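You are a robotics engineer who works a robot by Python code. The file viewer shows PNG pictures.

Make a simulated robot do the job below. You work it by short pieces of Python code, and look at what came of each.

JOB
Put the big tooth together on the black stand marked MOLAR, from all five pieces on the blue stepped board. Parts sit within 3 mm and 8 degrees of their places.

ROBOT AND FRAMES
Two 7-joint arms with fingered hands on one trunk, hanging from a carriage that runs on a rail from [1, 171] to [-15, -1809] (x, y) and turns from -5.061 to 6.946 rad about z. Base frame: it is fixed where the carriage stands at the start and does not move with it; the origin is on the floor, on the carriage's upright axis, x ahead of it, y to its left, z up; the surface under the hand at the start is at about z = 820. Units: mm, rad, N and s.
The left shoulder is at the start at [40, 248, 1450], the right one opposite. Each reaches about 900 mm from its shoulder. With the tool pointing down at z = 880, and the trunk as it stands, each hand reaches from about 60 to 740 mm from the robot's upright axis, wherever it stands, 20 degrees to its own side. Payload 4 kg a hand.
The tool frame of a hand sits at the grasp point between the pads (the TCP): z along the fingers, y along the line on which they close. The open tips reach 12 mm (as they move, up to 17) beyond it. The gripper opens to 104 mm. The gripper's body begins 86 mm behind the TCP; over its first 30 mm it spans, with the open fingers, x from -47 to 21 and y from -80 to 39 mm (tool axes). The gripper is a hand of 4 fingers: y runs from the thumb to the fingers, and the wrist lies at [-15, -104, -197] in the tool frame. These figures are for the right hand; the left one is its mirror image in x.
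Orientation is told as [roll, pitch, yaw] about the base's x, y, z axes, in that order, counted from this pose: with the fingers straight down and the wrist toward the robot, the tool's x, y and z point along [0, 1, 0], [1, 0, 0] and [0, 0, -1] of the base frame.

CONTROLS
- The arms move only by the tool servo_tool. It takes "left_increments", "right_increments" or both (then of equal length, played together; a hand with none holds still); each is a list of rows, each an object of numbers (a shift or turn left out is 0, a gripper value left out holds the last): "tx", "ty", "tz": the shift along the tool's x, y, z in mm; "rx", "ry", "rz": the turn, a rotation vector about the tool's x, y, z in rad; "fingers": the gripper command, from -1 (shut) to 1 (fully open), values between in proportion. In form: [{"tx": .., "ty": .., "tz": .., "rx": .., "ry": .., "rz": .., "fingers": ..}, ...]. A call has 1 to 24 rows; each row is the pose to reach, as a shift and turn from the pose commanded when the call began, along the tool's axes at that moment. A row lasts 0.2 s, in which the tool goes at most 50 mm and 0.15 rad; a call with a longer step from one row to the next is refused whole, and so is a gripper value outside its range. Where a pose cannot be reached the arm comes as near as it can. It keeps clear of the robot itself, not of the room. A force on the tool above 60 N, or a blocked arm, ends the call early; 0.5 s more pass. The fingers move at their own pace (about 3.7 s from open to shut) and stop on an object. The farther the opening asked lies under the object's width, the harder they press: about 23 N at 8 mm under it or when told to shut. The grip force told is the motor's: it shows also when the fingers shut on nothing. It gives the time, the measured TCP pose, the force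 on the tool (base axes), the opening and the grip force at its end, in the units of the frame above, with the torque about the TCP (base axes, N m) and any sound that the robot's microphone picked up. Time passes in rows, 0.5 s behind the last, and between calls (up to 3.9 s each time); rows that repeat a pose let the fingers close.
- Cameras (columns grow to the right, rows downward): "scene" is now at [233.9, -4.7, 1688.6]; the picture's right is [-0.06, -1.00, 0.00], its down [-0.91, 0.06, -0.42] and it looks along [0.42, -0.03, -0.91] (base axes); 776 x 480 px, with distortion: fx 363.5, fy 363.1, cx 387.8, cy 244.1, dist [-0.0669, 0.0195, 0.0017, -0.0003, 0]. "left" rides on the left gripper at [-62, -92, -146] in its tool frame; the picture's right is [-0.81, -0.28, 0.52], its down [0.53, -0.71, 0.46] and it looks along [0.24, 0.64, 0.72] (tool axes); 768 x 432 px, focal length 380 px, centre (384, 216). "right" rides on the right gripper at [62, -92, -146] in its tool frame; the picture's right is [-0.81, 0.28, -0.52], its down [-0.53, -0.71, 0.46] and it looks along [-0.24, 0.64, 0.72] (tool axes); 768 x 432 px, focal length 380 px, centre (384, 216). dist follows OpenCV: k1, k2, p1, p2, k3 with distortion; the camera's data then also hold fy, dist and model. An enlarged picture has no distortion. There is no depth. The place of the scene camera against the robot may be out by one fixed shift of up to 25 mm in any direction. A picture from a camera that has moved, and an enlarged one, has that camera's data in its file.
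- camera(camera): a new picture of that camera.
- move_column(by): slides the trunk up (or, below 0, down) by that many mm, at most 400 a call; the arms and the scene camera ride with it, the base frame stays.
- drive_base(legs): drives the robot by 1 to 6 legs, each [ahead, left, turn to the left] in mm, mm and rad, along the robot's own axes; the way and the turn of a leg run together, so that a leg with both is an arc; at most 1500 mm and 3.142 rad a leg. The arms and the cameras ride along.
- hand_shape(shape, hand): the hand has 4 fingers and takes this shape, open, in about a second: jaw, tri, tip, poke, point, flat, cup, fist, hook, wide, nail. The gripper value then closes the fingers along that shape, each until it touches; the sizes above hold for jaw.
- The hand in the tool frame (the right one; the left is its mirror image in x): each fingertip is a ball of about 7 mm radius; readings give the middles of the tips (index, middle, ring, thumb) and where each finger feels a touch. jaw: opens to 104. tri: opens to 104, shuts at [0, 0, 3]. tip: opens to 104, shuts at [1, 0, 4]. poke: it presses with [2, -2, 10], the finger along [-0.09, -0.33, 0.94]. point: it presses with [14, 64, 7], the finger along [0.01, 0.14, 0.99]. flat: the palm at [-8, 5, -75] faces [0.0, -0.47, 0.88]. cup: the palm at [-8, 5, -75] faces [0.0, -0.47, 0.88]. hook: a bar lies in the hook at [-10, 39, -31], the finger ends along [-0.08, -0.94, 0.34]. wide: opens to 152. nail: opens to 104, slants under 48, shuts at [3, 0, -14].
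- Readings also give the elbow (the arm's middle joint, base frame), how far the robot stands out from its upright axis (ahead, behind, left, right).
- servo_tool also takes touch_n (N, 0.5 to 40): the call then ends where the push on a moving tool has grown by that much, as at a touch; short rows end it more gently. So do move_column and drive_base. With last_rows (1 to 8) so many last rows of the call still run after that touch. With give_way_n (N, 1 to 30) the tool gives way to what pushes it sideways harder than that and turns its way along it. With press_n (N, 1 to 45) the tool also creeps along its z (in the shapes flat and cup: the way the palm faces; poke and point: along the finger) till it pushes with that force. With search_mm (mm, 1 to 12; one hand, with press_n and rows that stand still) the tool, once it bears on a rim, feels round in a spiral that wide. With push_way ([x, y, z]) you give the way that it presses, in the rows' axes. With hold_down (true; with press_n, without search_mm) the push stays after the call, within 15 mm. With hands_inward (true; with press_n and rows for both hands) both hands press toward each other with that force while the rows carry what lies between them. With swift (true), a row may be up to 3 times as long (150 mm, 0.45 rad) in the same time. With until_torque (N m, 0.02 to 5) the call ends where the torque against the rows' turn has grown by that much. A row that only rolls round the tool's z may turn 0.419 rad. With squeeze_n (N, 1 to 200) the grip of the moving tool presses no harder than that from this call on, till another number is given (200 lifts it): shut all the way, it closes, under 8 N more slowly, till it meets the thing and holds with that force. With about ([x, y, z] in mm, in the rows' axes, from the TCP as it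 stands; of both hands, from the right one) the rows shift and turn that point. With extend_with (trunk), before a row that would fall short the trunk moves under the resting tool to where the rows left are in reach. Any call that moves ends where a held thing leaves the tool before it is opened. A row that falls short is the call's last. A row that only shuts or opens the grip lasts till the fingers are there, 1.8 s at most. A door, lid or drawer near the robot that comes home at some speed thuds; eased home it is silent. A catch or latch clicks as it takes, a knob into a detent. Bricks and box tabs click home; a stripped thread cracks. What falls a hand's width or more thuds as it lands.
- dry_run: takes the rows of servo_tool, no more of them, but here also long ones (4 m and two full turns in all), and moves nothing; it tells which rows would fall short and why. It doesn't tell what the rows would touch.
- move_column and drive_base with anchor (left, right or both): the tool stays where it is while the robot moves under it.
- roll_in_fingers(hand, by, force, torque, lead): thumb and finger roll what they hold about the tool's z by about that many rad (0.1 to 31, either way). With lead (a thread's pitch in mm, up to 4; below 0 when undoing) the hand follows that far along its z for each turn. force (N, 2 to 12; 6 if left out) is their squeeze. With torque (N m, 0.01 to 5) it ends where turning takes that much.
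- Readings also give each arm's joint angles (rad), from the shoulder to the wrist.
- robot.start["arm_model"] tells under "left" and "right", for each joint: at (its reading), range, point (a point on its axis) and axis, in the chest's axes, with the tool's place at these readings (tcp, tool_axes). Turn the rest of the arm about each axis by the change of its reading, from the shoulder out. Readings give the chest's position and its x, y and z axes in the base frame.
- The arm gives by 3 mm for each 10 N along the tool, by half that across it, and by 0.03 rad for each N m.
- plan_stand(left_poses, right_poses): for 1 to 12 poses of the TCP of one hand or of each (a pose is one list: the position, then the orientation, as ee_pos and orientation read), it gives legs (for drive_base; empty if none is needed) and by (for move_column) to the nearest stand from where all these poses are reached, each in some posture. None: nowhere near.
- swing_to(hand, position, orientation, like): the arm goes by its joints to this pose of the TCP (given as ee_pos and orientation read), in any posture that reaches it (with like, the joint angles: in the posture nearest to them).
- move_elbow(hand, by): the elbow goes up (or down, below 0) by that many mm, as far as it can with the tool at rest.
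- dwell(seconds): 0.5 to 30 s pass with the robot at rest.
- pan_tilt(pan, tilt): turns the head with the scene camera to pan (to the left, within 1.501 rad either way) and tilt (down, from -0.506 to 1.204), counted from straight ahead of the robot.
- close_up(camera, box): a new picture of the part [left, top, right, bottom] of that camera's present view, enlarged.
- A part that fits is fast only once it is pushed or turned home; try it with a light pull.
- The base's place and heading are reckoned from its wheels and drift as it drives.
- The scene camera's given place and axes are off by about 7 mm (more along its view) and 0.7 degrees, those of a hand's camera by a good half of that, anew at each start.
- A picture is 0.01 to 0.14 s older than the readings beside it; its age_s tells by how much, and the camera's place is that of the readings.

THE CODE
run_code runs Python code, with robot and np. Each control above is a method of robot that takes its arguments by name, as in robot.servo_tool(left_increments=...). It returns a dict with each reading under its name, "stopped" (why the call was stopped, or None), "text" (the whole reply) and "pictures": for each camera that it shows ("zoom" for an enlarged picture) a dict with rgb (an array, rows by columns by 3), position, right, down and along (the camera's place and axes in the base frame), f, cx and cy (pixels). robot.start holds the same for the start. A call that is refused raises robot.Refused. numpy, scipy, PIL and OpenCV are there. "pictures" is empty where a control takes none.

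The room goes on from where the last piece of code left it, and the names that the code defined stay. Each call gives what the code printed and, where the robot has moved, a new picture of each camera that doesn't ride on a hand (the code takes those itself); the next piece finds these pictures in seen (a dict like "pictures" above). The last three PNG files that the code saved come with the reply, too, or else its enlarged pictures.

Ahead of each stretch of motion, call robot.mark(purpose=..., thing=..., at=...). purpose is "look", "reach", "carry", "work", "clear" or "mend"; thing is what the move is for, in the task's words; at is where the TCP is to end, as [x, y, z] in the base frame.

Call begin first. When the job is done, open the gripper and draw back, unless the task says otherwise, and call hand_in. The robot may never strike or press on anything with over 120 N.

Request:
begin()

```text
The code runs in /workdir/runs/start0.
t: 0.0
left_ee_pos: [561.9, 291.6, 1100.0]
left_orientation: [0.0, -0.001, 0.0]
left_ft_force: [0.5, -0.3, 0.3]
left_wrist_torque: [0.0, -0.01, 0.01]
left_finger_gap: 103.7
left_grasp_force: 0.1
left_shape: jaw
left_fingertips: [[-5.5, 58.1, 3.1], [11.2, 59.1, 3.4], [27.7, 59.3, -0.3], [0.0, -58.5, 1.8]]
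left_joint angles: [0.215, 0.298, -0.038, 1.883, 0.257, -1.429, 0.127]
left_elbow: [135.4, 342.7, 1152.5]
right_ee_pos: [597.6, -105.3, 1076.9]
right_orientation: [0.0, -0.001, -0.001]
right_ft_force: [0.0, 1.1, -1.5]
right_wrist_torque: [0.01, -0.04, 0.02]
right_finger_gap: 103.7
right_grasp_force: 0.1
right_shape: jaw
right_fingertips: [[6.0, 58.1, 3.1], [-10.9, 58.8, 4.3], [-27.7, 58.6, -0.1], [0.9, -58.6, 1.8]]
right_joint angles: [0.51, 0.278, -0.632, 1.653, 0.143, -1.379, 0.642]
right_elbow: [216.7, -318.7, 1187.5]
trunk travel left (down, up): [-572.0, 191.0]
robot x, y, heading: [-1.1, 3.4, 0.0]
stands out: [674.0, 94.0, 406.0, 396.0]
chest position: [0.1, 0.2, 1450.9]
chest axes: [[1.0, 0.0, 0.0], [0.0, 1.0, 0.0], [0.0, 0.0, 1.0]]
head pan, tilt: [-0.063, 1.141]
at 0 s; pictures: scene
```

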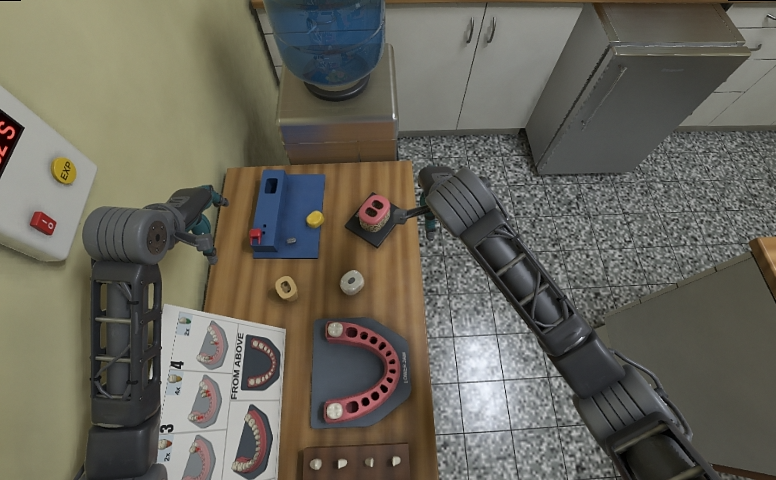

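```python
from PIL import Image
import json
print(robot.start.keys())
print(robot.start["arm_model"])
def save(p,name):
    Image.fromarray(np.asarray(p['rgb']).astype('uint8')).save(name)
r=robot.close_up(camera='scene',box=[230,150,430,310])
print(r['text']); 
z=r['pictures']['zoom']; print({k:(v if k!='rgb' else v.shape) for k,v in z.items()})
save(z,'a.png')
r=robot.close_up(camera='scene',box=[150,300,300,480]); save(r['pictures']['zoom'],'b.png')
r=robot.close_up(camera='scene',box=[240,165,340,265]); save(r['pictures']['zoom'],'c.png')
```

```text
dict_keys(['stopped', 'text', 't', 'left_ee_pos', 'left_orientation', 'left_ft_force', 'left_wrist_torque', 'left_finger_gap', 'left_grasp_force', 'left_shape', 'left_fingertips', 'left_joint angles', 'left_elbow', 'right_ee_pos', 'right_orientation', 'right_ft_force', 'right_wrist_torque', 'right_finger_gap', 'right_grasp_force', 'right_shape', 'right_fingertips', 'right_joint angles', 'right_elbow', 'trunk travel left (down, up)', 'robot x, y, heading', 'stands out', 'chest position', 'chest axes', 'head pan, tilt', 'pictures', 'arm_model'])
{'left': {'at': [0.2145, 0.2988, -0.03892, 1.88356, 0.25639, -1.42995, 0.12758], 'range': [[-1.15192, 2.96706], [-0.40143, 2.56563], [-2.56563, 2.56563], [0.03491, 2.51327], [-2.86234, 2.86234], [-2.00713, 2.00713], [-3.00197, 3.00197]], 'point': [[40.0, 176.5, 0.0], [40.0, 248.3, 0.0], [59.8, 276.9, -90.9], [136.1, 342.7, -296.8], [249.0, 336.8, -268.3], [456.7, 306.7, -153.8], [489.8, 306.7, -197.8]], 'axis': [[0.0, -1.0, 0.0], [0.9771, 0.0, 0.2128], [-0.2033, -0.2944, 0.9338], [0.0246, -0.9549, -0.2958], [-0.8687, 0.126, -0.479], [-0.1016, -0.9919, -0.0765], [-0.6018, 0.0, 0.7986]], 'slides': [False, False, False, False, False, False, False], 'tcp': [561.1, 291.6, -351.1], 'tool_axes':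 [[0.0, 1.0, -0.0001], [1.0, 0.0, 0.0], [0.0, -0.0001, -1.0]]}, 'right': {'at': [0.50981, 0.27803, -0.63111, 1.65352, 0.14277, -1.37933, 0.64211], 'range': [[-1.15192, 2.96706], [-0.40143, 2.56563], [-2.56563, 2.56563], [0.03491, 2.51327], [-2.86234, 2.86234], [-2.00713, 2.00713], [-3.00197, 3.00197]], 'point': [[40.0, -176.5, 0.0], [40.0, -248.3, 0.0], [85.7, -275.0, -81.7], [216.4, -319.9, -264.6], [316.2, -260.7, -253.5], [493.7, -120.1, -176.8], [526.8, -120.1, -220.7]], 'axis': [[0.0, -1.0, 0.0], [-0.8729, 0.0, -0.488], [0.4692, -0.2745, -0.8393], [0.4068, -0.7764, 0.4813], [0.7423, 0.5881, 0.3211], [0.4784, -0.8007, 0.3604], [0.6018, 0.0, -0.7987]], 'slides': [False, False, False, False, False, False, False], 'tcp': [598.1, -105.1, -374.0], 'tool_axes': [[-0.0001, 1.0, -0.0001], [1.0, 0.0001, -0.0001], [-0.0001, -0.0001, -1.0]]}}
2.96 times; it has an f, cx and cy of its own
{'position': array([ 233.9,   -4.7, 1688.6]), 'right': array([-0.063, -0.998,  0.   ]), 'down': array([-0.9073,  0.0573, -0.4166]), 'along': array([ 0.4157, -0.0263, -0.9091]), 'f': 1074.9, 'cx': 562.3, 'cy': 283.7, 'age_s': 0.039, 'rgb': (481, 776, 3)}
at 0 s; pictures: a.png, b.png, c.png
```

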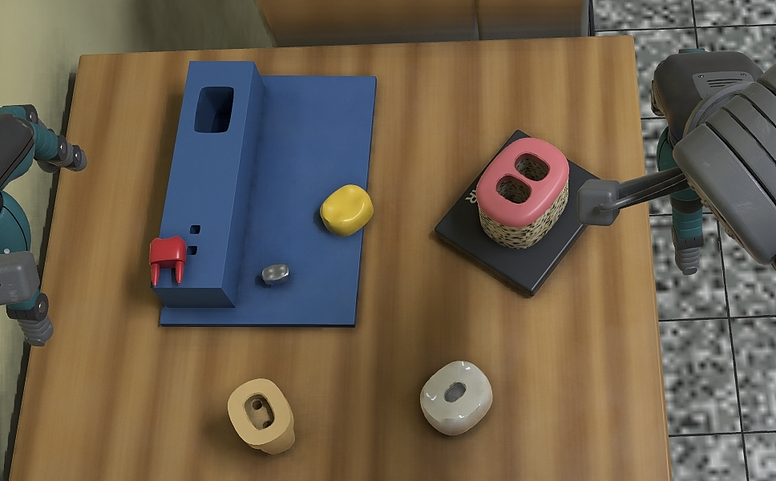

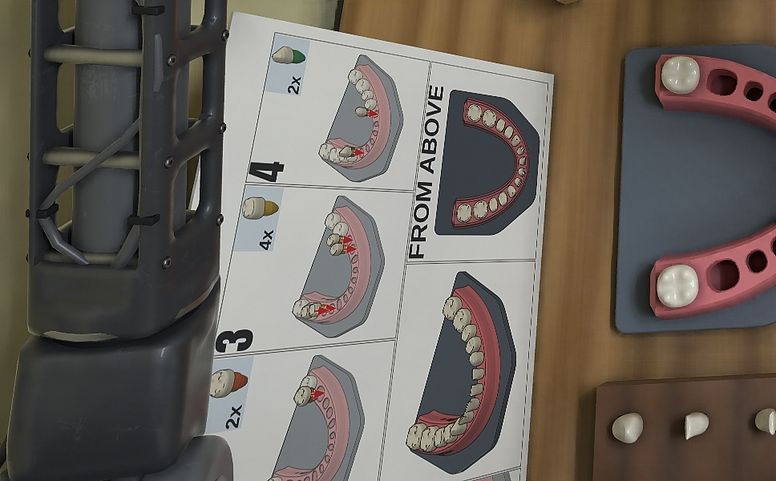

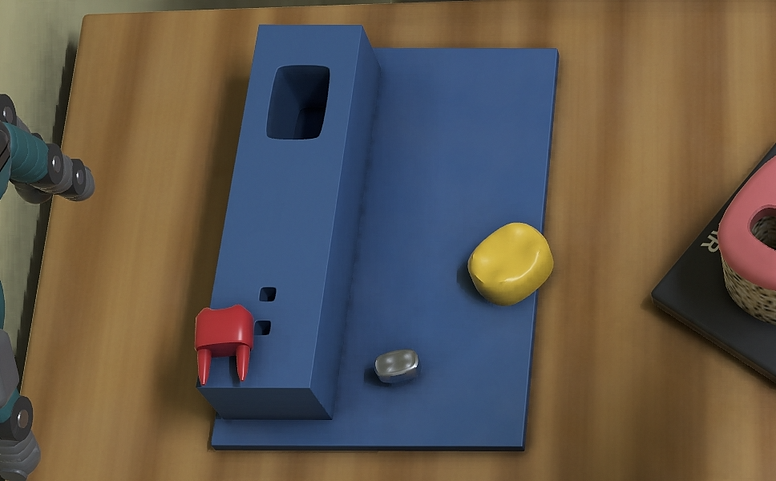

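```python
def zoom(box,name=None,cam='scene'):
    r=robot.close_up(camera=cam,box=box); z=r['pictures']['zoom']
    if name: save(z,name)
    return z
z1=zoom([235,215,305,260],'a.png')
z2=zoom([262,262,375,310],'b.png')
z3=zoom([335,185,415,250],'c.png')
print(z1['f'],z2['f'],z3['f'])
```

```text
3837.9 2471.1 2677.8
at 0 s; pictures: a.png, b.png, c.png
```

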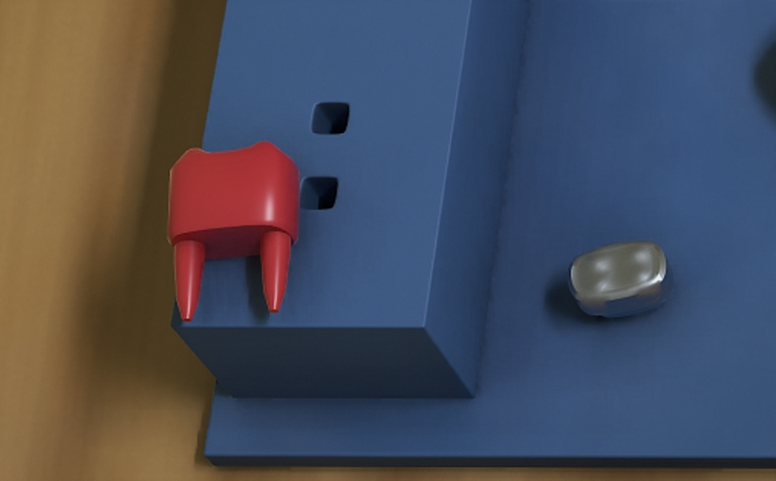

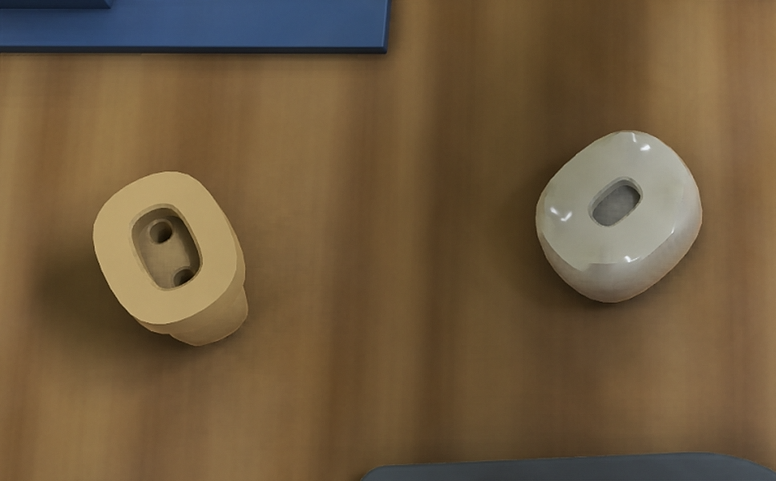

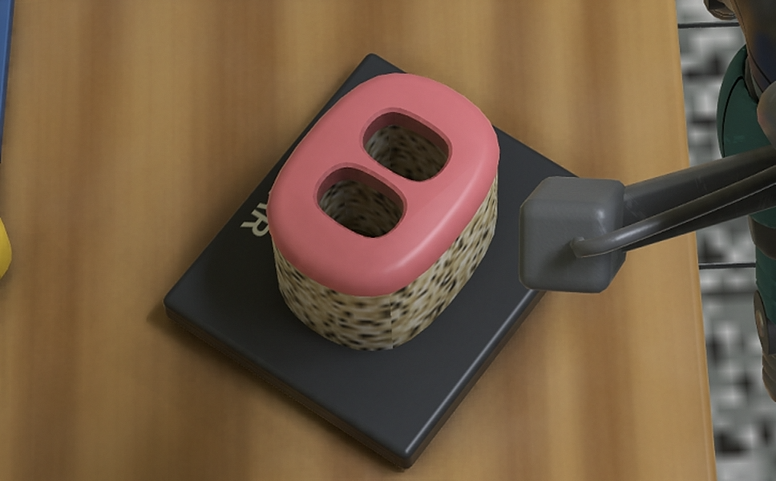

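```python
pl=robot.camera(camera='left')['pictures']['left']; save(pl,'a.png')
pr=robot.camera(camera='right')['pictures']['right']; save(pr,'b.png')
for p in (pl,pr): print({k:(v if k!='rgb' else v.shape) for k,v in p.items()})
ps=robot.camera(camera='scene')['pictures']['scene']; print({k:(v if k!='rgb' else v.shape) for k,v in ps.items()})
Image.fromarray(ps['rgb']).resize((1552,960),Image.LANCZOS).save('c.png')
```

```text
{'position': array([ 470.7,  228.5, 1245.2]), 'right': array([-0.275 , -0.8113, -0.516 ]), 'down': array([-0.7135,  0.5319, -0.4561]), 'along': array([ 0.6445,  0.2427, -0.7251]), 'f': 379.5, 'cx': 384.0, 'cy': 216.0, 'age_s': 0.048, 'rgb': (432, 768, 3)}
{'position': array([ 505.8,  -42.4, 1223.2]), 'right': array([ 0.2753, -0.8103,  0.5172]), 'down': array([-0.7125, -0.5331, -0.456 ]), 'along': array([ 0.6453, -0.2431, -0.7242]), 'f': 379.5, 'cx': 384.0, 'cy': 216.0, 'age_s': 0.053, 'rgb': (432, 768, 3)}
{'position': array([ 233.9,   -4.7, 1688.6]), 'right': array([-0.063, -0.998,  0.   ]), 'down': array([-0.9073,  0.0573, -0.4166]), 'along': array([ 0.4157, -0.0263, -0.9091]), 'f': 363.5, 'cx': 387.8, 'cy': 244.1, 'fy': 363.1, 'dist': array([-0.0669,  0.0195,  0.0017, -0.0003,  0.    ]), 'model': 'radial', 'age_s': 0.039, 'rgb': (480, 776, 3)}
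at 0 s; pictures: a.png, b.png, c.png
```

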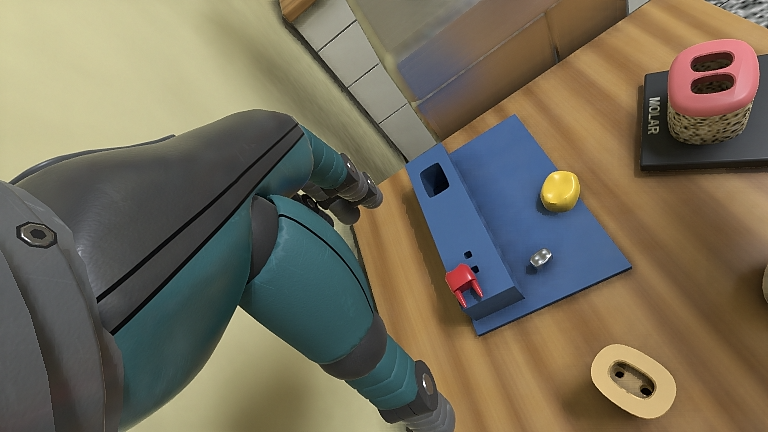

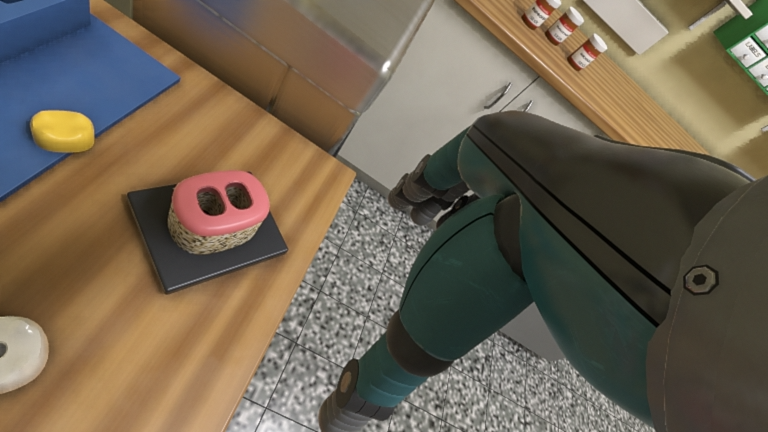

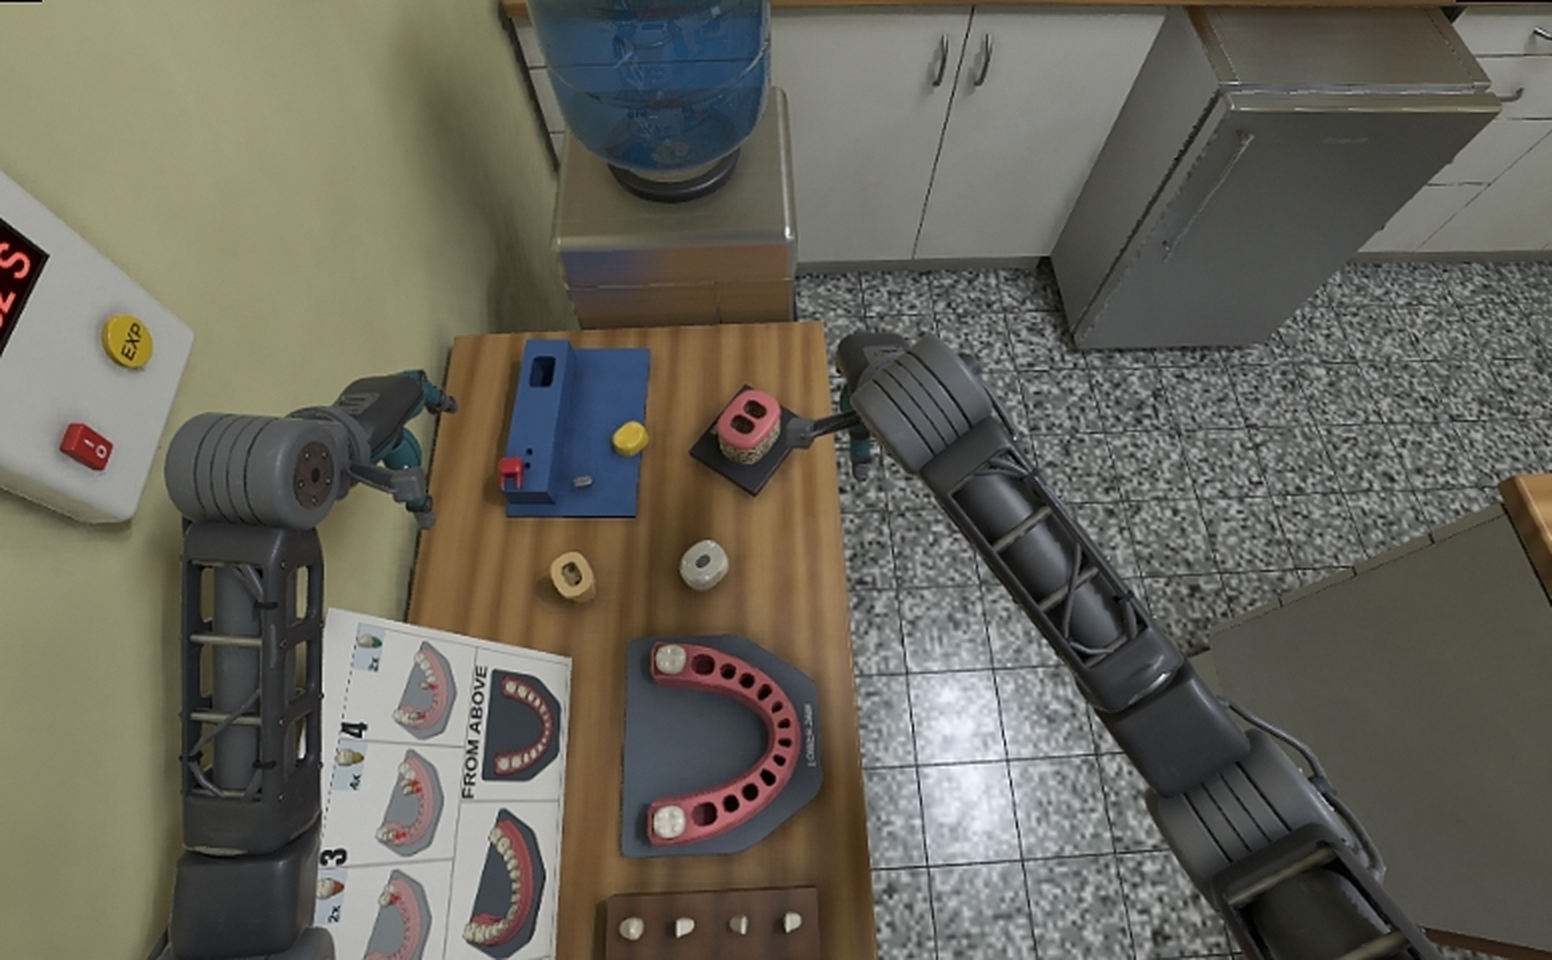

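```python
L1=zoom([420,235,570,320],'a.png','left')
L2=zoom([560,335,720,425],'b.png','left')
L3=zoom([560,30,768,180],'c.png','left')
print(L1['f'],L2['f'],L3['f'],L1['rgb'].shape)
```

```text
1928.7 1821.5 1092.9 (432, 768, 3)
at 0 s; pictures: a.png, b.png, c.png
```

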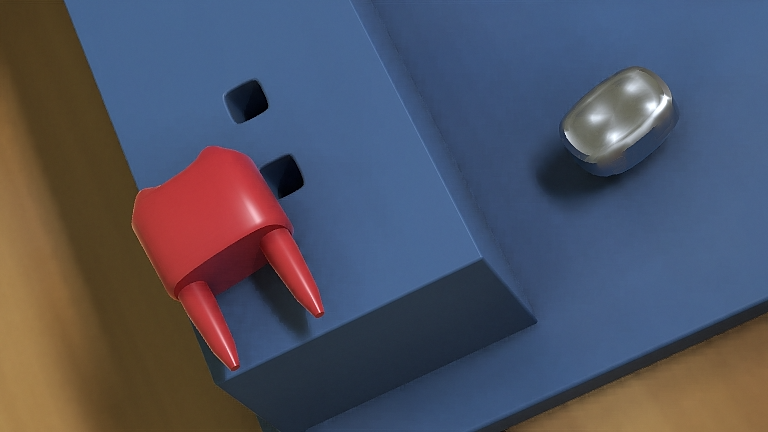

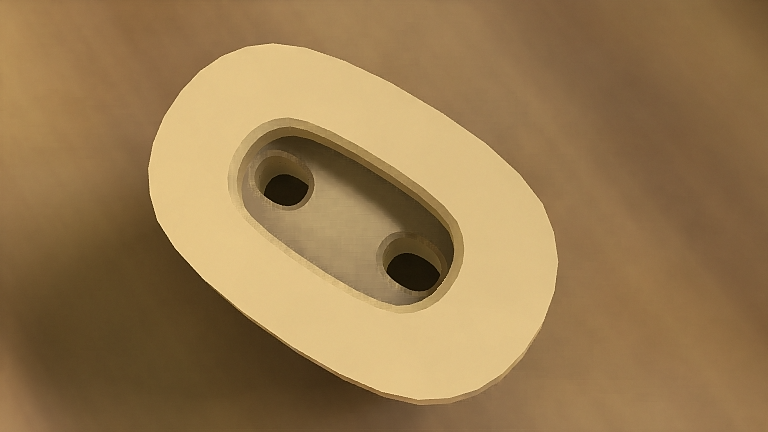

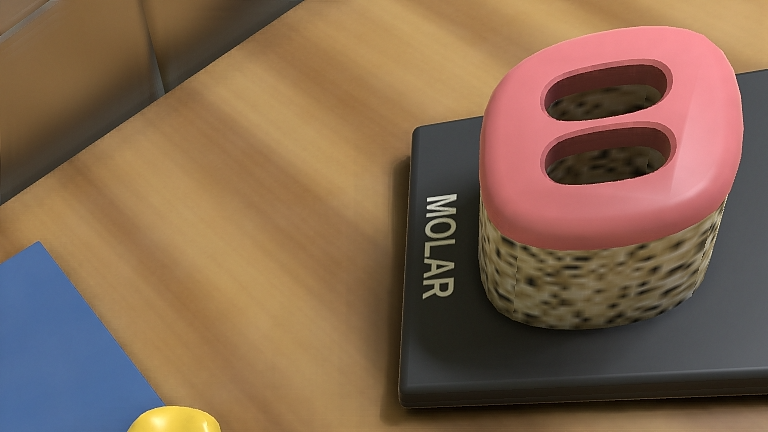

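```python
R1=zoom([110,160,300,300],'a.png','right')
R2=zoom([0,95,130,170],'b.png','right')
L4=zoom([495,155,625,228],'c.png','left')
```

```text
at 0 s; pictures: a.png, b.png, c.png
```

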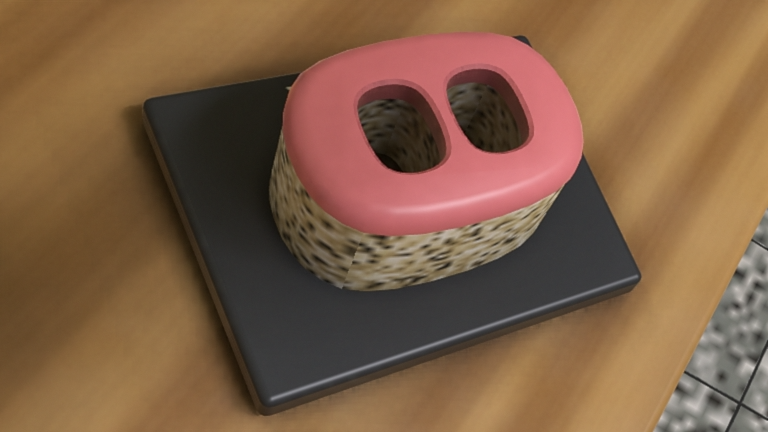

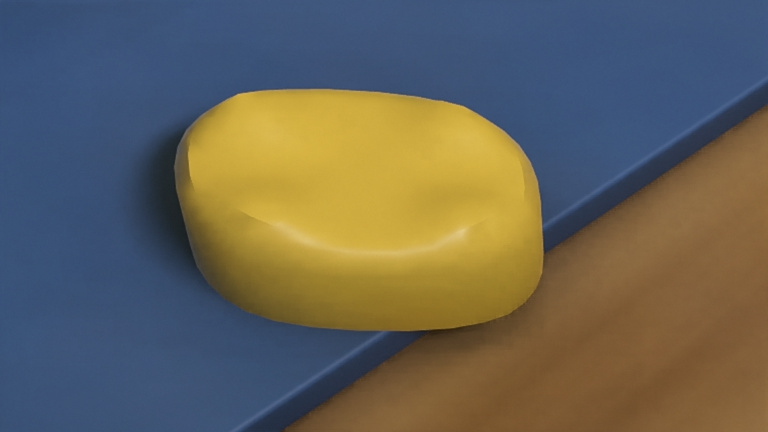

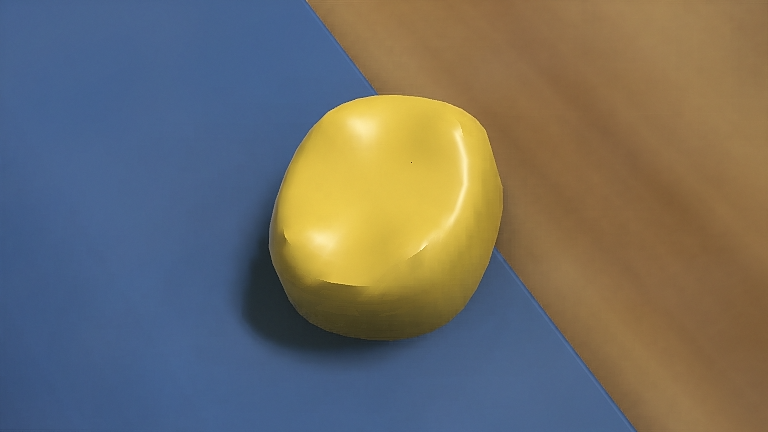

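```python
import cv2
from scipy.spatial.transform import Rotation as Rot
from scipy.optimize import least_squares
np.set_printoptions(precision=2,suppress=True,linewidth=150)
def axes(p):
    M=np.array([p['right'],p['down'],p['along']],float).T
    U,_,Vt=np.linalg.svd(M); return U@Vt
def ray(p,u,v):
    d=axes(p)@np.array([(u-p['cx'])/p['f'],(v-p['cy'])/p['f'],1.]); return np.array(p['position'],float),d/np.linalg.norm(d)
def proj(p,P):
    q=(np.atleast_2d(P)-p['position'])@axes(p)
    return np.c_[q[:,0]/q[:,2]*p['f']+p['cx'],q[:,1]/q[:,2]*p['f']+p['cy']]
def onz(p,u,v,z):
    o,d=ray(p,u,v); return o+d*(z-o[2])/d[2]
def tri(*obs):
    A=np.zeros((3,3));b=np.zeros(3);rs=[ray(*o) for o in obs]
    for o,d in rs:
        M=np.eye(3)-np.outer(d,d);A+=M;b+=M@o
    X=np.linalg.solve(A,b)
    return X,np.array([np.linalg.norm(np.cross(X-o,d)) for o,d in rs])
S0=zoom([230,150,430,310]); S1=zoom([240,165,340,265])
print('board far right',tri((S1,558,48),(pl,515,114),(pr,180,77)), tri((pl,515,114),(pr,180,77)))
print('stand corner left',tri((z3,165,302),(L3,400,390),(R1,144,101)),tri((L3,400,390),(R1,144,101)))
print('stand corner far',tri((z3,371,54),(L3,413,128),(R1,526,37)),tri((L3,413,128),(R1,526,37)))
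print('stand corner near',tri((z3,405,458),(R1,265,404)))
print('socket near',tri((z3,361,200),(L3,608,153),(R1,402,126)),tri((L3,608,153),(R1,402,126)))
print('socket far',tri((z3,407,144),(L3,607,90),(R1,489,109)),tri((L3,607,90),(R1,489,109)))
print('step corner',tri((z1,425,327),(L1,482,258)))
print('step corner bottom',tri((z1,475,397),(L1,537,322)))
print('pulp tip L',tri((z1,187,319),(L1,235,368)))
print('pulp tip R',tri((z1,274,311),(L1,319,315)))
print('pulp horn L',tri((z1,192,149),(L1,141,191)))
print('pulp horn R',tri((z1,265,141),(L1,212,146)))
print('filling',tri((z1,618,268),(L1,615,115)))
print('root cav',tri((z2,167,247),(L2,346,215)))
print('table corner',tri((S0,634,36),(pr,356,173)))
print('crown hole',tri((z2,617,201),(pr,0,349)))
```

```text
board far right (array([851.88, 134.72, 841.57]), array([2.  , 1.73, 0.3 ])) (array([853.56, 135.24, 841.12]), array([0.64, 0.64]))
stand corner left (array([686.32,  80.12, 843.52]), array([5.34, 3.6 , 1.74])) (array([688.59,  79.98, 844.95]), array([0.93, 0.93]))
stand corner far (array([783.67,   3.08, 845.57]), array([4.83, 3.4 , 1.48])) (array([786.73,   3.23, 845.48]), array([0.92, 0.92]))
stand corner near (array([637.63,   0.25, 795.5 ]), array([2.61, 2.61]))
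socket near (array([691.66,   8.27, 899.16]), array([5.28, 2.94, 2.35])) (array([694.14,   8.4 , 900.14]), array([0.3, 0.3]))
socket far (array([712.1 ,  -8.17, 899.53]), array([5.04, 2.84, 2.21])) (array([714.62,  -7.97, 900.25]), array([0.3, 0.3]))
step corner (array([620.16, 251.84, 883.57]), array([3.9, 3.9]))
step corner bottom (array([621.08, 251.94, 840.41]), array([3.84, 3.84]))
pulp tip L (array([618.6 , 301.14, 897.74]), array([3.72, 3.72]))
pulp tip R (array([620.36, 282.41, 896.04]), array([3.84, 3.84]))
pulp horn L (array([650.61, 297.46, 917.89]), array([2.99, 2.99]))
pulp horn R (array([652.09, 281.53, 916.74]), array([2.85, 2.85]))
filling (array([645.36, 215.72, 856.17]), array([3.36, 3.36]))
root cav (array([512.72, 214.  , 878.91]), array([4.27, 4.27]))
table corner (array([ 871.35, -109.83,  854.36]), array([3.74, 3.74]))
crown hole (array([538.61,  68.82, 816.79]), array([1.66, 1.66]))
at 0 s; pictures: 017_zoom.png, 018_zoom.png
```

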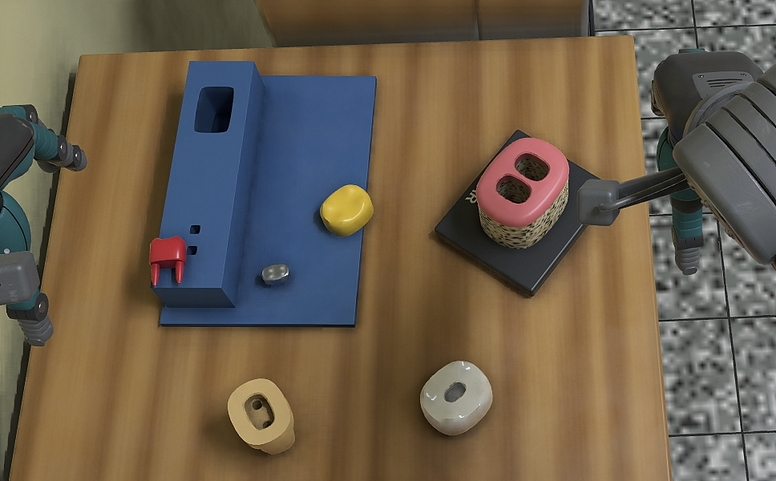

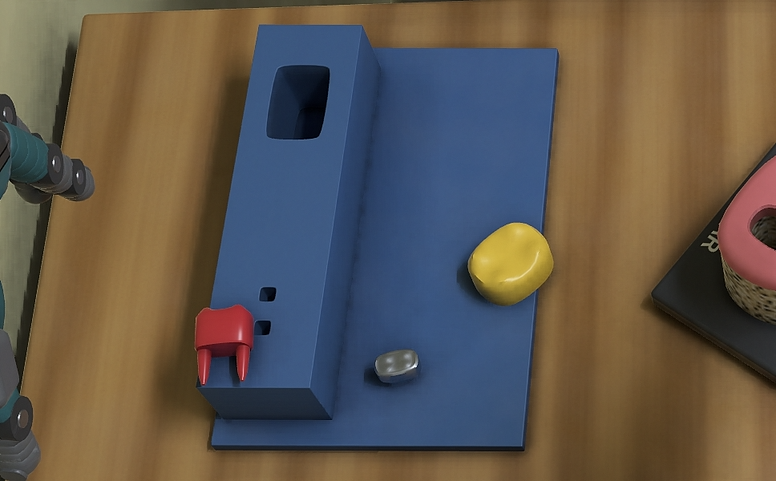

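```python
import time
t=time.time(); zz=zoom([240,215,300,255]); print(time.time()-t)
for nm,uv in dict(farleft=(79,56),farright=(634,36),nearleft=(10,480),nearright=(672,480)).items(): print(nm,onz(S0,*uv,835))
for nm,uv in dict(a=(558,48),b=(524,447),c=(209,445)).items(): print(nm,onz(S1,*uv,840))
print('root holes',onz(L2,283,180,875),onz(L2,412,262,875))
print(robot.start['left_ee_pos'],robot.start['left_orientation'],robot.start['left_joint angles'])
print([m for m in dir(robot) if not m.startswith('_')])
W1=zoom([0,60,260,330],'a.png')
W2=zoom([262,268,312,308],'b.png')
W3=zoom([328,262,378,302],'c.png')
```

```text
1.0193796157836914
farleft [895.54 421.98 835.  ]
farright [ 885.41 -116.03  835.  ]
nearleft [478.6 425.9 835. ]
nearright [ 444.98 -106.65  835.  ]
a [850.74 134.02 840.  ]
b [594.63 149.8  840.  ]
c [606.37 317.4  840.  ]
root holes [524.75 216.42 875.  ] [507.55 207.33 875.  ]
[561.9, 291.6, 1100.0] [0.0, -0.001, 0.0] [0.215, 0.298, -0.038, 1.883, 0.257, -1.429, 0.127]
['Refused', 'start']
at 0 s; pictures: a.png, b.png, c.png
```

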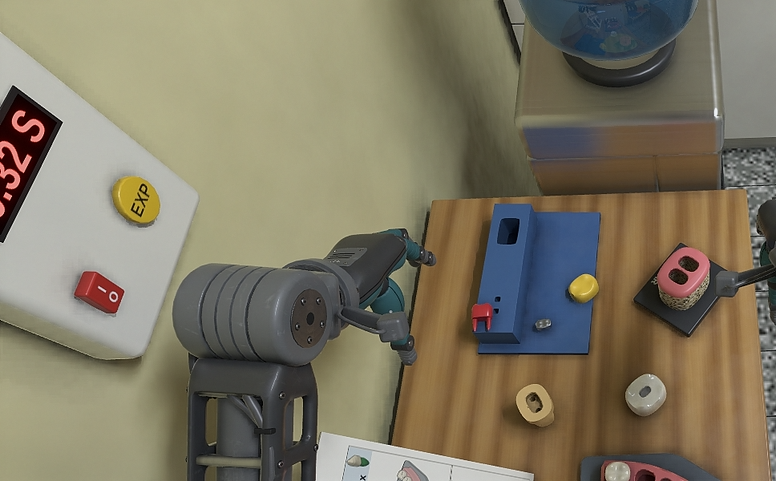

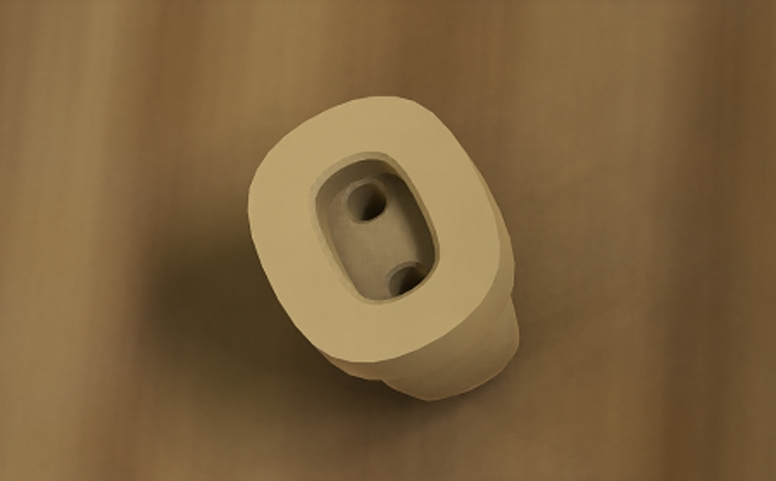

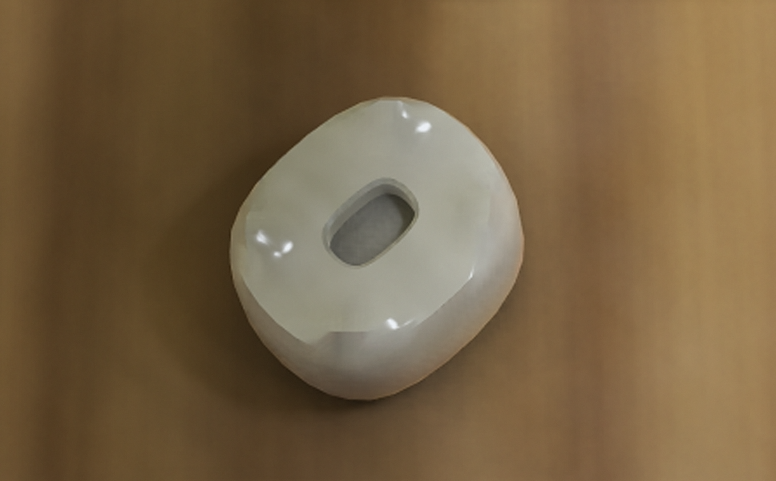

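```python
from PIL import ImageDraw
def projd(p,P):
    q=((np.atleast_2d(P)-p['position'])@axes(p))
    if 'dist' in p:
        K=np.array([[p['f'],0,p['cx']],[0,p['fy'],p['cy']],[0,0,1]])
        return cv2.projectPoints(q,np.zeros(3),np.zeros(3),K,np.array(p['dist'],float))[0].reshape(-1,2)
    return proj(p,P)
def zoom_px(cam,u,v,k=6,name=None):
    W,H=(776,480) if cam=='scene' else (768,432)
    w,h=W/k,H/k
    l=float(np.clip(u-w/2,0,W-w)); t=float(np.clip(v-h/2,0,H-h))
    return zoom([int(l),int(t),int(l)+int(round(w)),int(t)+int(round(h))],name,cam)
def sheet(items,name,half=32,s=4,cols=6):
    n=len(items); c=2*half*s; im=Image.new('RGB',(c*min(cols,n),c*((n+cols-1)//cols)))
    for i,(lab,p,u,v) in enumerate(items):
        M=np.array([[s,0,half*s-u*s+0.5*s-0.5],[0,s,half*s-v*s+0.5*s-0.5]],float)
        cr=Image.fromarray(cv2.warpAffine(p['rgb'],M,(c,c),flags=cv2.INTER_CUBIC)); d=ImageDraw.Draw(cr); m=c//2
        for a,b in ((6,20),(-20,-6)):
            d.line([(m+a,m),(m+b,m)],fill=(0,255,0)); d.line([(m,m+a),(m,m+b)],fill=(0,255,0))
        d.text((3,3),f'{i} {lab}',fill=(255,255,0)); d.rectangle([0,0,c-1,c-1],outline=(255,255,255))
        im.paste(cr,((i%cols)*c,(i//cols)*c))
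    im.save(name)
full={'scene':ps,'left':pl,'right':pr}
def conv(p,u,v,q):
    o,d=ray(p,u,v); return projd(q,o+500*d)[0]
lm0=[('B1','scene',S1,558,48),('B2','scene',S1,524,446),('B3','scene',S1,209,445),('T1','scene',S1,311,388),('T2','scene',S1,362,25),('T3','scene',S1,259,25),('T1b','scene',S1,333,419),('T2b','scene',S1,380,64),('TC','scene',S0,634,36),('TL','scene',S0,79,56),('H1','scene',S1,267,294),
('B1','left',pl,515,114),('B2','left',pl,632,267),('B3','left',pl,477,335),('T1','left',L1,482,258),('T2','left',pl,440,142),('T3','left',pl,406,164),('T1b','left',L1,537,322),('H1','left',L1,246,101),
('B1','right',pr,180,77),('T2b','right',pr,90,26),('TC','right',pr,356,173)]
items=[]
for lab,cam,p,u,v in lm0:
    U=conv(p,u,v,full[cam]); z=zoom_px(cam,*U); uu=conv(p,u,v,z); items.append([lab+' '+cam,z,uu[0],uu[1]])
sheet(items,'a.png')
```

```text
at 0 s; pictures: a.png
```

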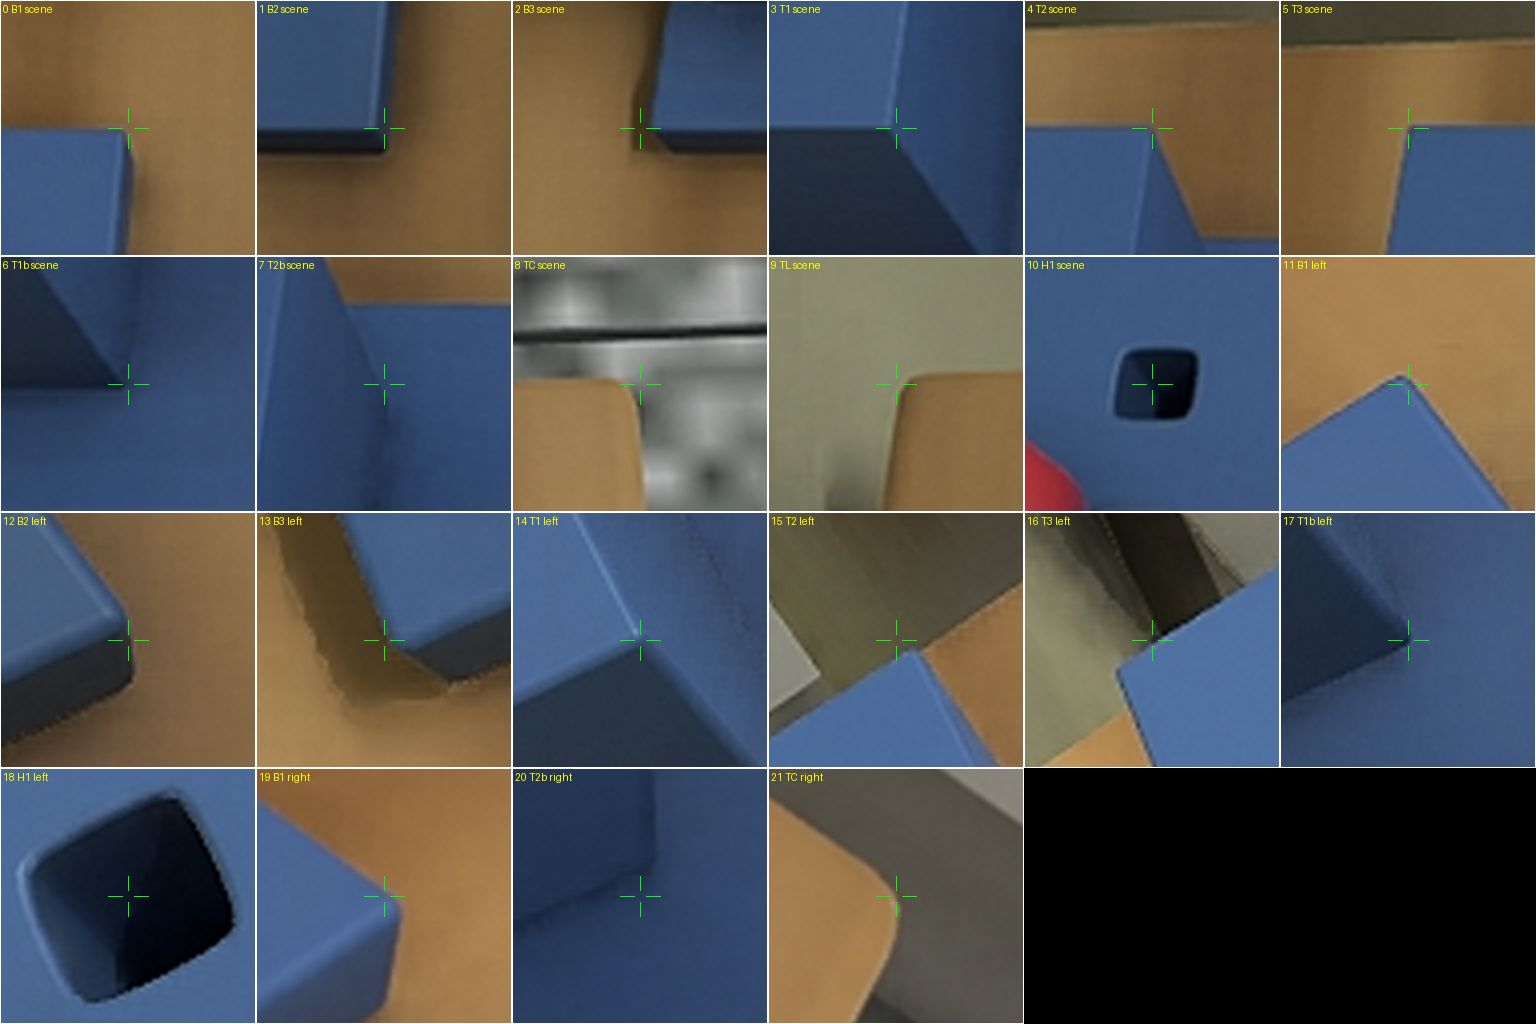

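```python
cor=[(-3,0),(-6,1),(9,2),(-6,-1),(0,-2),(0,-2),(-3,3),(4,40),(-6,-7),(4,-9),(4,0),(-5,-8),(-6,-20),(13,15),(0,0),(18,9),(-37,30),(2,0),(-2,0),(16,12),(15,-30),(12,0)]
OBS=[]
for it,c in zip(items,cor):
    lab,cam=it[0].split(); OBS.append((lab,cam,it[1],it[2]+c[0]/4,it[3]+c[1]/4,0.35 if lab not in('TC','T2b') else 1.0))
for lab,cam,p,u,v,s in [('SN','scene',z3,361,200,.4),('SN','left',L3,608,153,.4),('SN','right',R1,402,126,.4),('SF','scene',z3,407,144,.4),('SF','left',L3,607,90,.4),('SF','right',R1,489,109,.4),
  ('K1','scene',z3,165,302,1),('K1','left',L3,400,390,1),('K1','right',R1,144,101,1),('K2','scene',z3,371,54,1),('K2','left',L3,413,128,1),('K2','right',R1,526,37,1),('K3','scene',z3,405,458,1),('K3','right',R1,265,404,1),
  ('RC','scene',W2,374,228,.4),('RC','left',L2,346,215,.4)]: OBS.append((lab,cam,p,u,v,s))
CAL={c:np.zeros(6) for c in('scene','left','right')}
def fix(p,cam,cal=None):
    c=(CAL if cal is None else cal)[cam]; A=axes(p); B=A@Rot.from_rotvec(c[3:]).as_matrix()
    q=dict(p); q['position']=np.array(p['position'])+A@c[:3]; q['right'],q['down'],q['along']=B.T; return q
names=sorted(set(o[0] for o in OBS))
X0={n:onz(*[o for o in OBS if o[0]==n][0][2:5],880 if n in('T1','T2','T3','H1','SN','SF','RC') else 838) for n in names}
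def unpack(x):
    cal={c:x[6*i:6*i+6] for i,c in enumerate(('scene','left','right'))}
    return cal,{n:x[18+3*i:21+3*i] for i,n in enumerate(names)}
def res(x):
    cal,X=unpack(x); r=[]
    for lab,cam,p,u,v,s in OBS:
        q=fix(p,cam,cal); e=proj(q,X[lab])[0]-(u+.5,v+.5); r+=list(e*((X[lab]-q['position'])@q['along'])/q['f']/s)
    r+=list(cal['scene'][:3]/12)+list(cal['scene'][3:]/0.008)
    for c in('left','right'): r+=list(cal[c][:3]/2.5)+list(cal[c][3:]/0.0045)
    for g in (['B1','B2','B3','T1b','T2b'],['T1','T2','T3','H1'],['SN','SF'],['K1','K2','K3'],['TC','TL']):
        r+=[(X[n][2]-X[g[0]][2])/0.3 for n in g[1:]]
    r+=list((X['T1']-X['T1b'])[:2]/0.3)+list((X['T2']-X['T2b'])[:2]/0.3)
    r.append((X['B1'][2]-X['TC'][2]-4)/1.5)
    a=X['B1']-X['B2']; a/=np.linalg.norm(a); r.append(a@(X['B3']-X['B2'])/0.4); r.append(a@(X['T3']-X['T2'])/0.4); r.append(np.cross(a,X['T2']-X['T1'])[2]/0.4)
    return np.array(r)
sol=least_squares(res,np.r_[np.zeros(18),np.concatenate([X0[n] for n in names])],x_scale='jac')
cal,X=unpack(sol.x); print(sol.cost); CAL.update(cal)
for c in cal: print(c,cal[c][:3],np.degrees(cal[c][3:]))
sd=np.sqrt(np.diag(np.linalg.inv(sol.jac.T@sol.jac)))
for i,n in enumerate(names): print(n,X[n],sd[18+3*i:21+3*i])
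S=lambda p:fix(p,'scene'); L=lambda p:fix(p,'left'); R=lambda p:fix(p,'right')
print('pulp tip L',tri((S(z1),187,319),(L(L1),235,368)))
print('pulp tip R',tri((S(z1),274,311),(L(L1),319,315)))
print('pulp horn L',tri((S(z1),192,149),(L(L1),141,191)))
print('pulp horn R',tri((S(z1),265,141),(L(L1),212,146)))
print('filling',tri((S(z1),618,268),(L(L1),615,115)))
P1=zoom([425,258,509,310],'a.png','left'); P2=zoom([238,222,278,250],'b.png')
```

```text
8.198909552266528
scene [  0.46 -14.74   4.43] [-0.37 -0.01 -0.46]
left [-0.16  0.16  0.07] [-0.2  -0.17  0.01]
right [-0.06  0.57 -0.33] [-0.08  0.27  0.19]
B1 [863.1  135.85 831.51] [5.46 2.38 5.76]
B2 [606.62 150.56 831.5 ] [2.66 2.2  5.76]
B3 [616.05 317.8  831.48] [2.79 3.53 5.76]
H1 [683.28 279.79 874.9 ] [3.39 3.13 5.25]
K1 [691.99  79.98 837.8 ] [3.53 2.19 5.77]
K2 [792.06   1.95 837.8 ] [4.73 2.55 5.77]
K3 [626.31  -3.45 837.79] [2.92 2.47 5.78]
RC [515.03 213.33 884.88] [2.12 2.47 5.21]
SF [718.48  -9.28 894.35] [3.71 2.43 4.95]
SN [697.52   7.36 894.37] [3.47 2.31 4.94]
T1 [627.33 253.5  874.91] [2.83 2.86 5.24]
T1b [627.48 253.49 831.59] [2.84 2.88 5.76]
T2 [854.13 240.47 875.  ] [5.35 2.95 5.24]
T2b [854.02 240.48 831.43] [5.36 2.97 5.76]
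T3 [857.51 299.33 874.9 ] [5.41 3.49 5.24]
TC [ 900.6  -115.07  827.38] [6.21 3.67 5.92]
TL [906.07 424.45 827.38] [6.16 4.95 5.93]
pulp tip L (array([627.53, 305.02, 884.98]), array([0.12, 0.12]))
pulp tip R (array([629.01, 285.56, 884.16]), array([0.02, 0.02]))
pulp horn L (array([668.1 , 305.65, 891.5 ]), array([0.04, 0.04]))
pulp horn R (array([667.2 , 287.56, 894.94]), array([0.28, 0.28]))
filling (array([653.16, 217.02, 846.74]), array([0.4, 0.4]))
at 0 s; pictures: a.png, b.png
```

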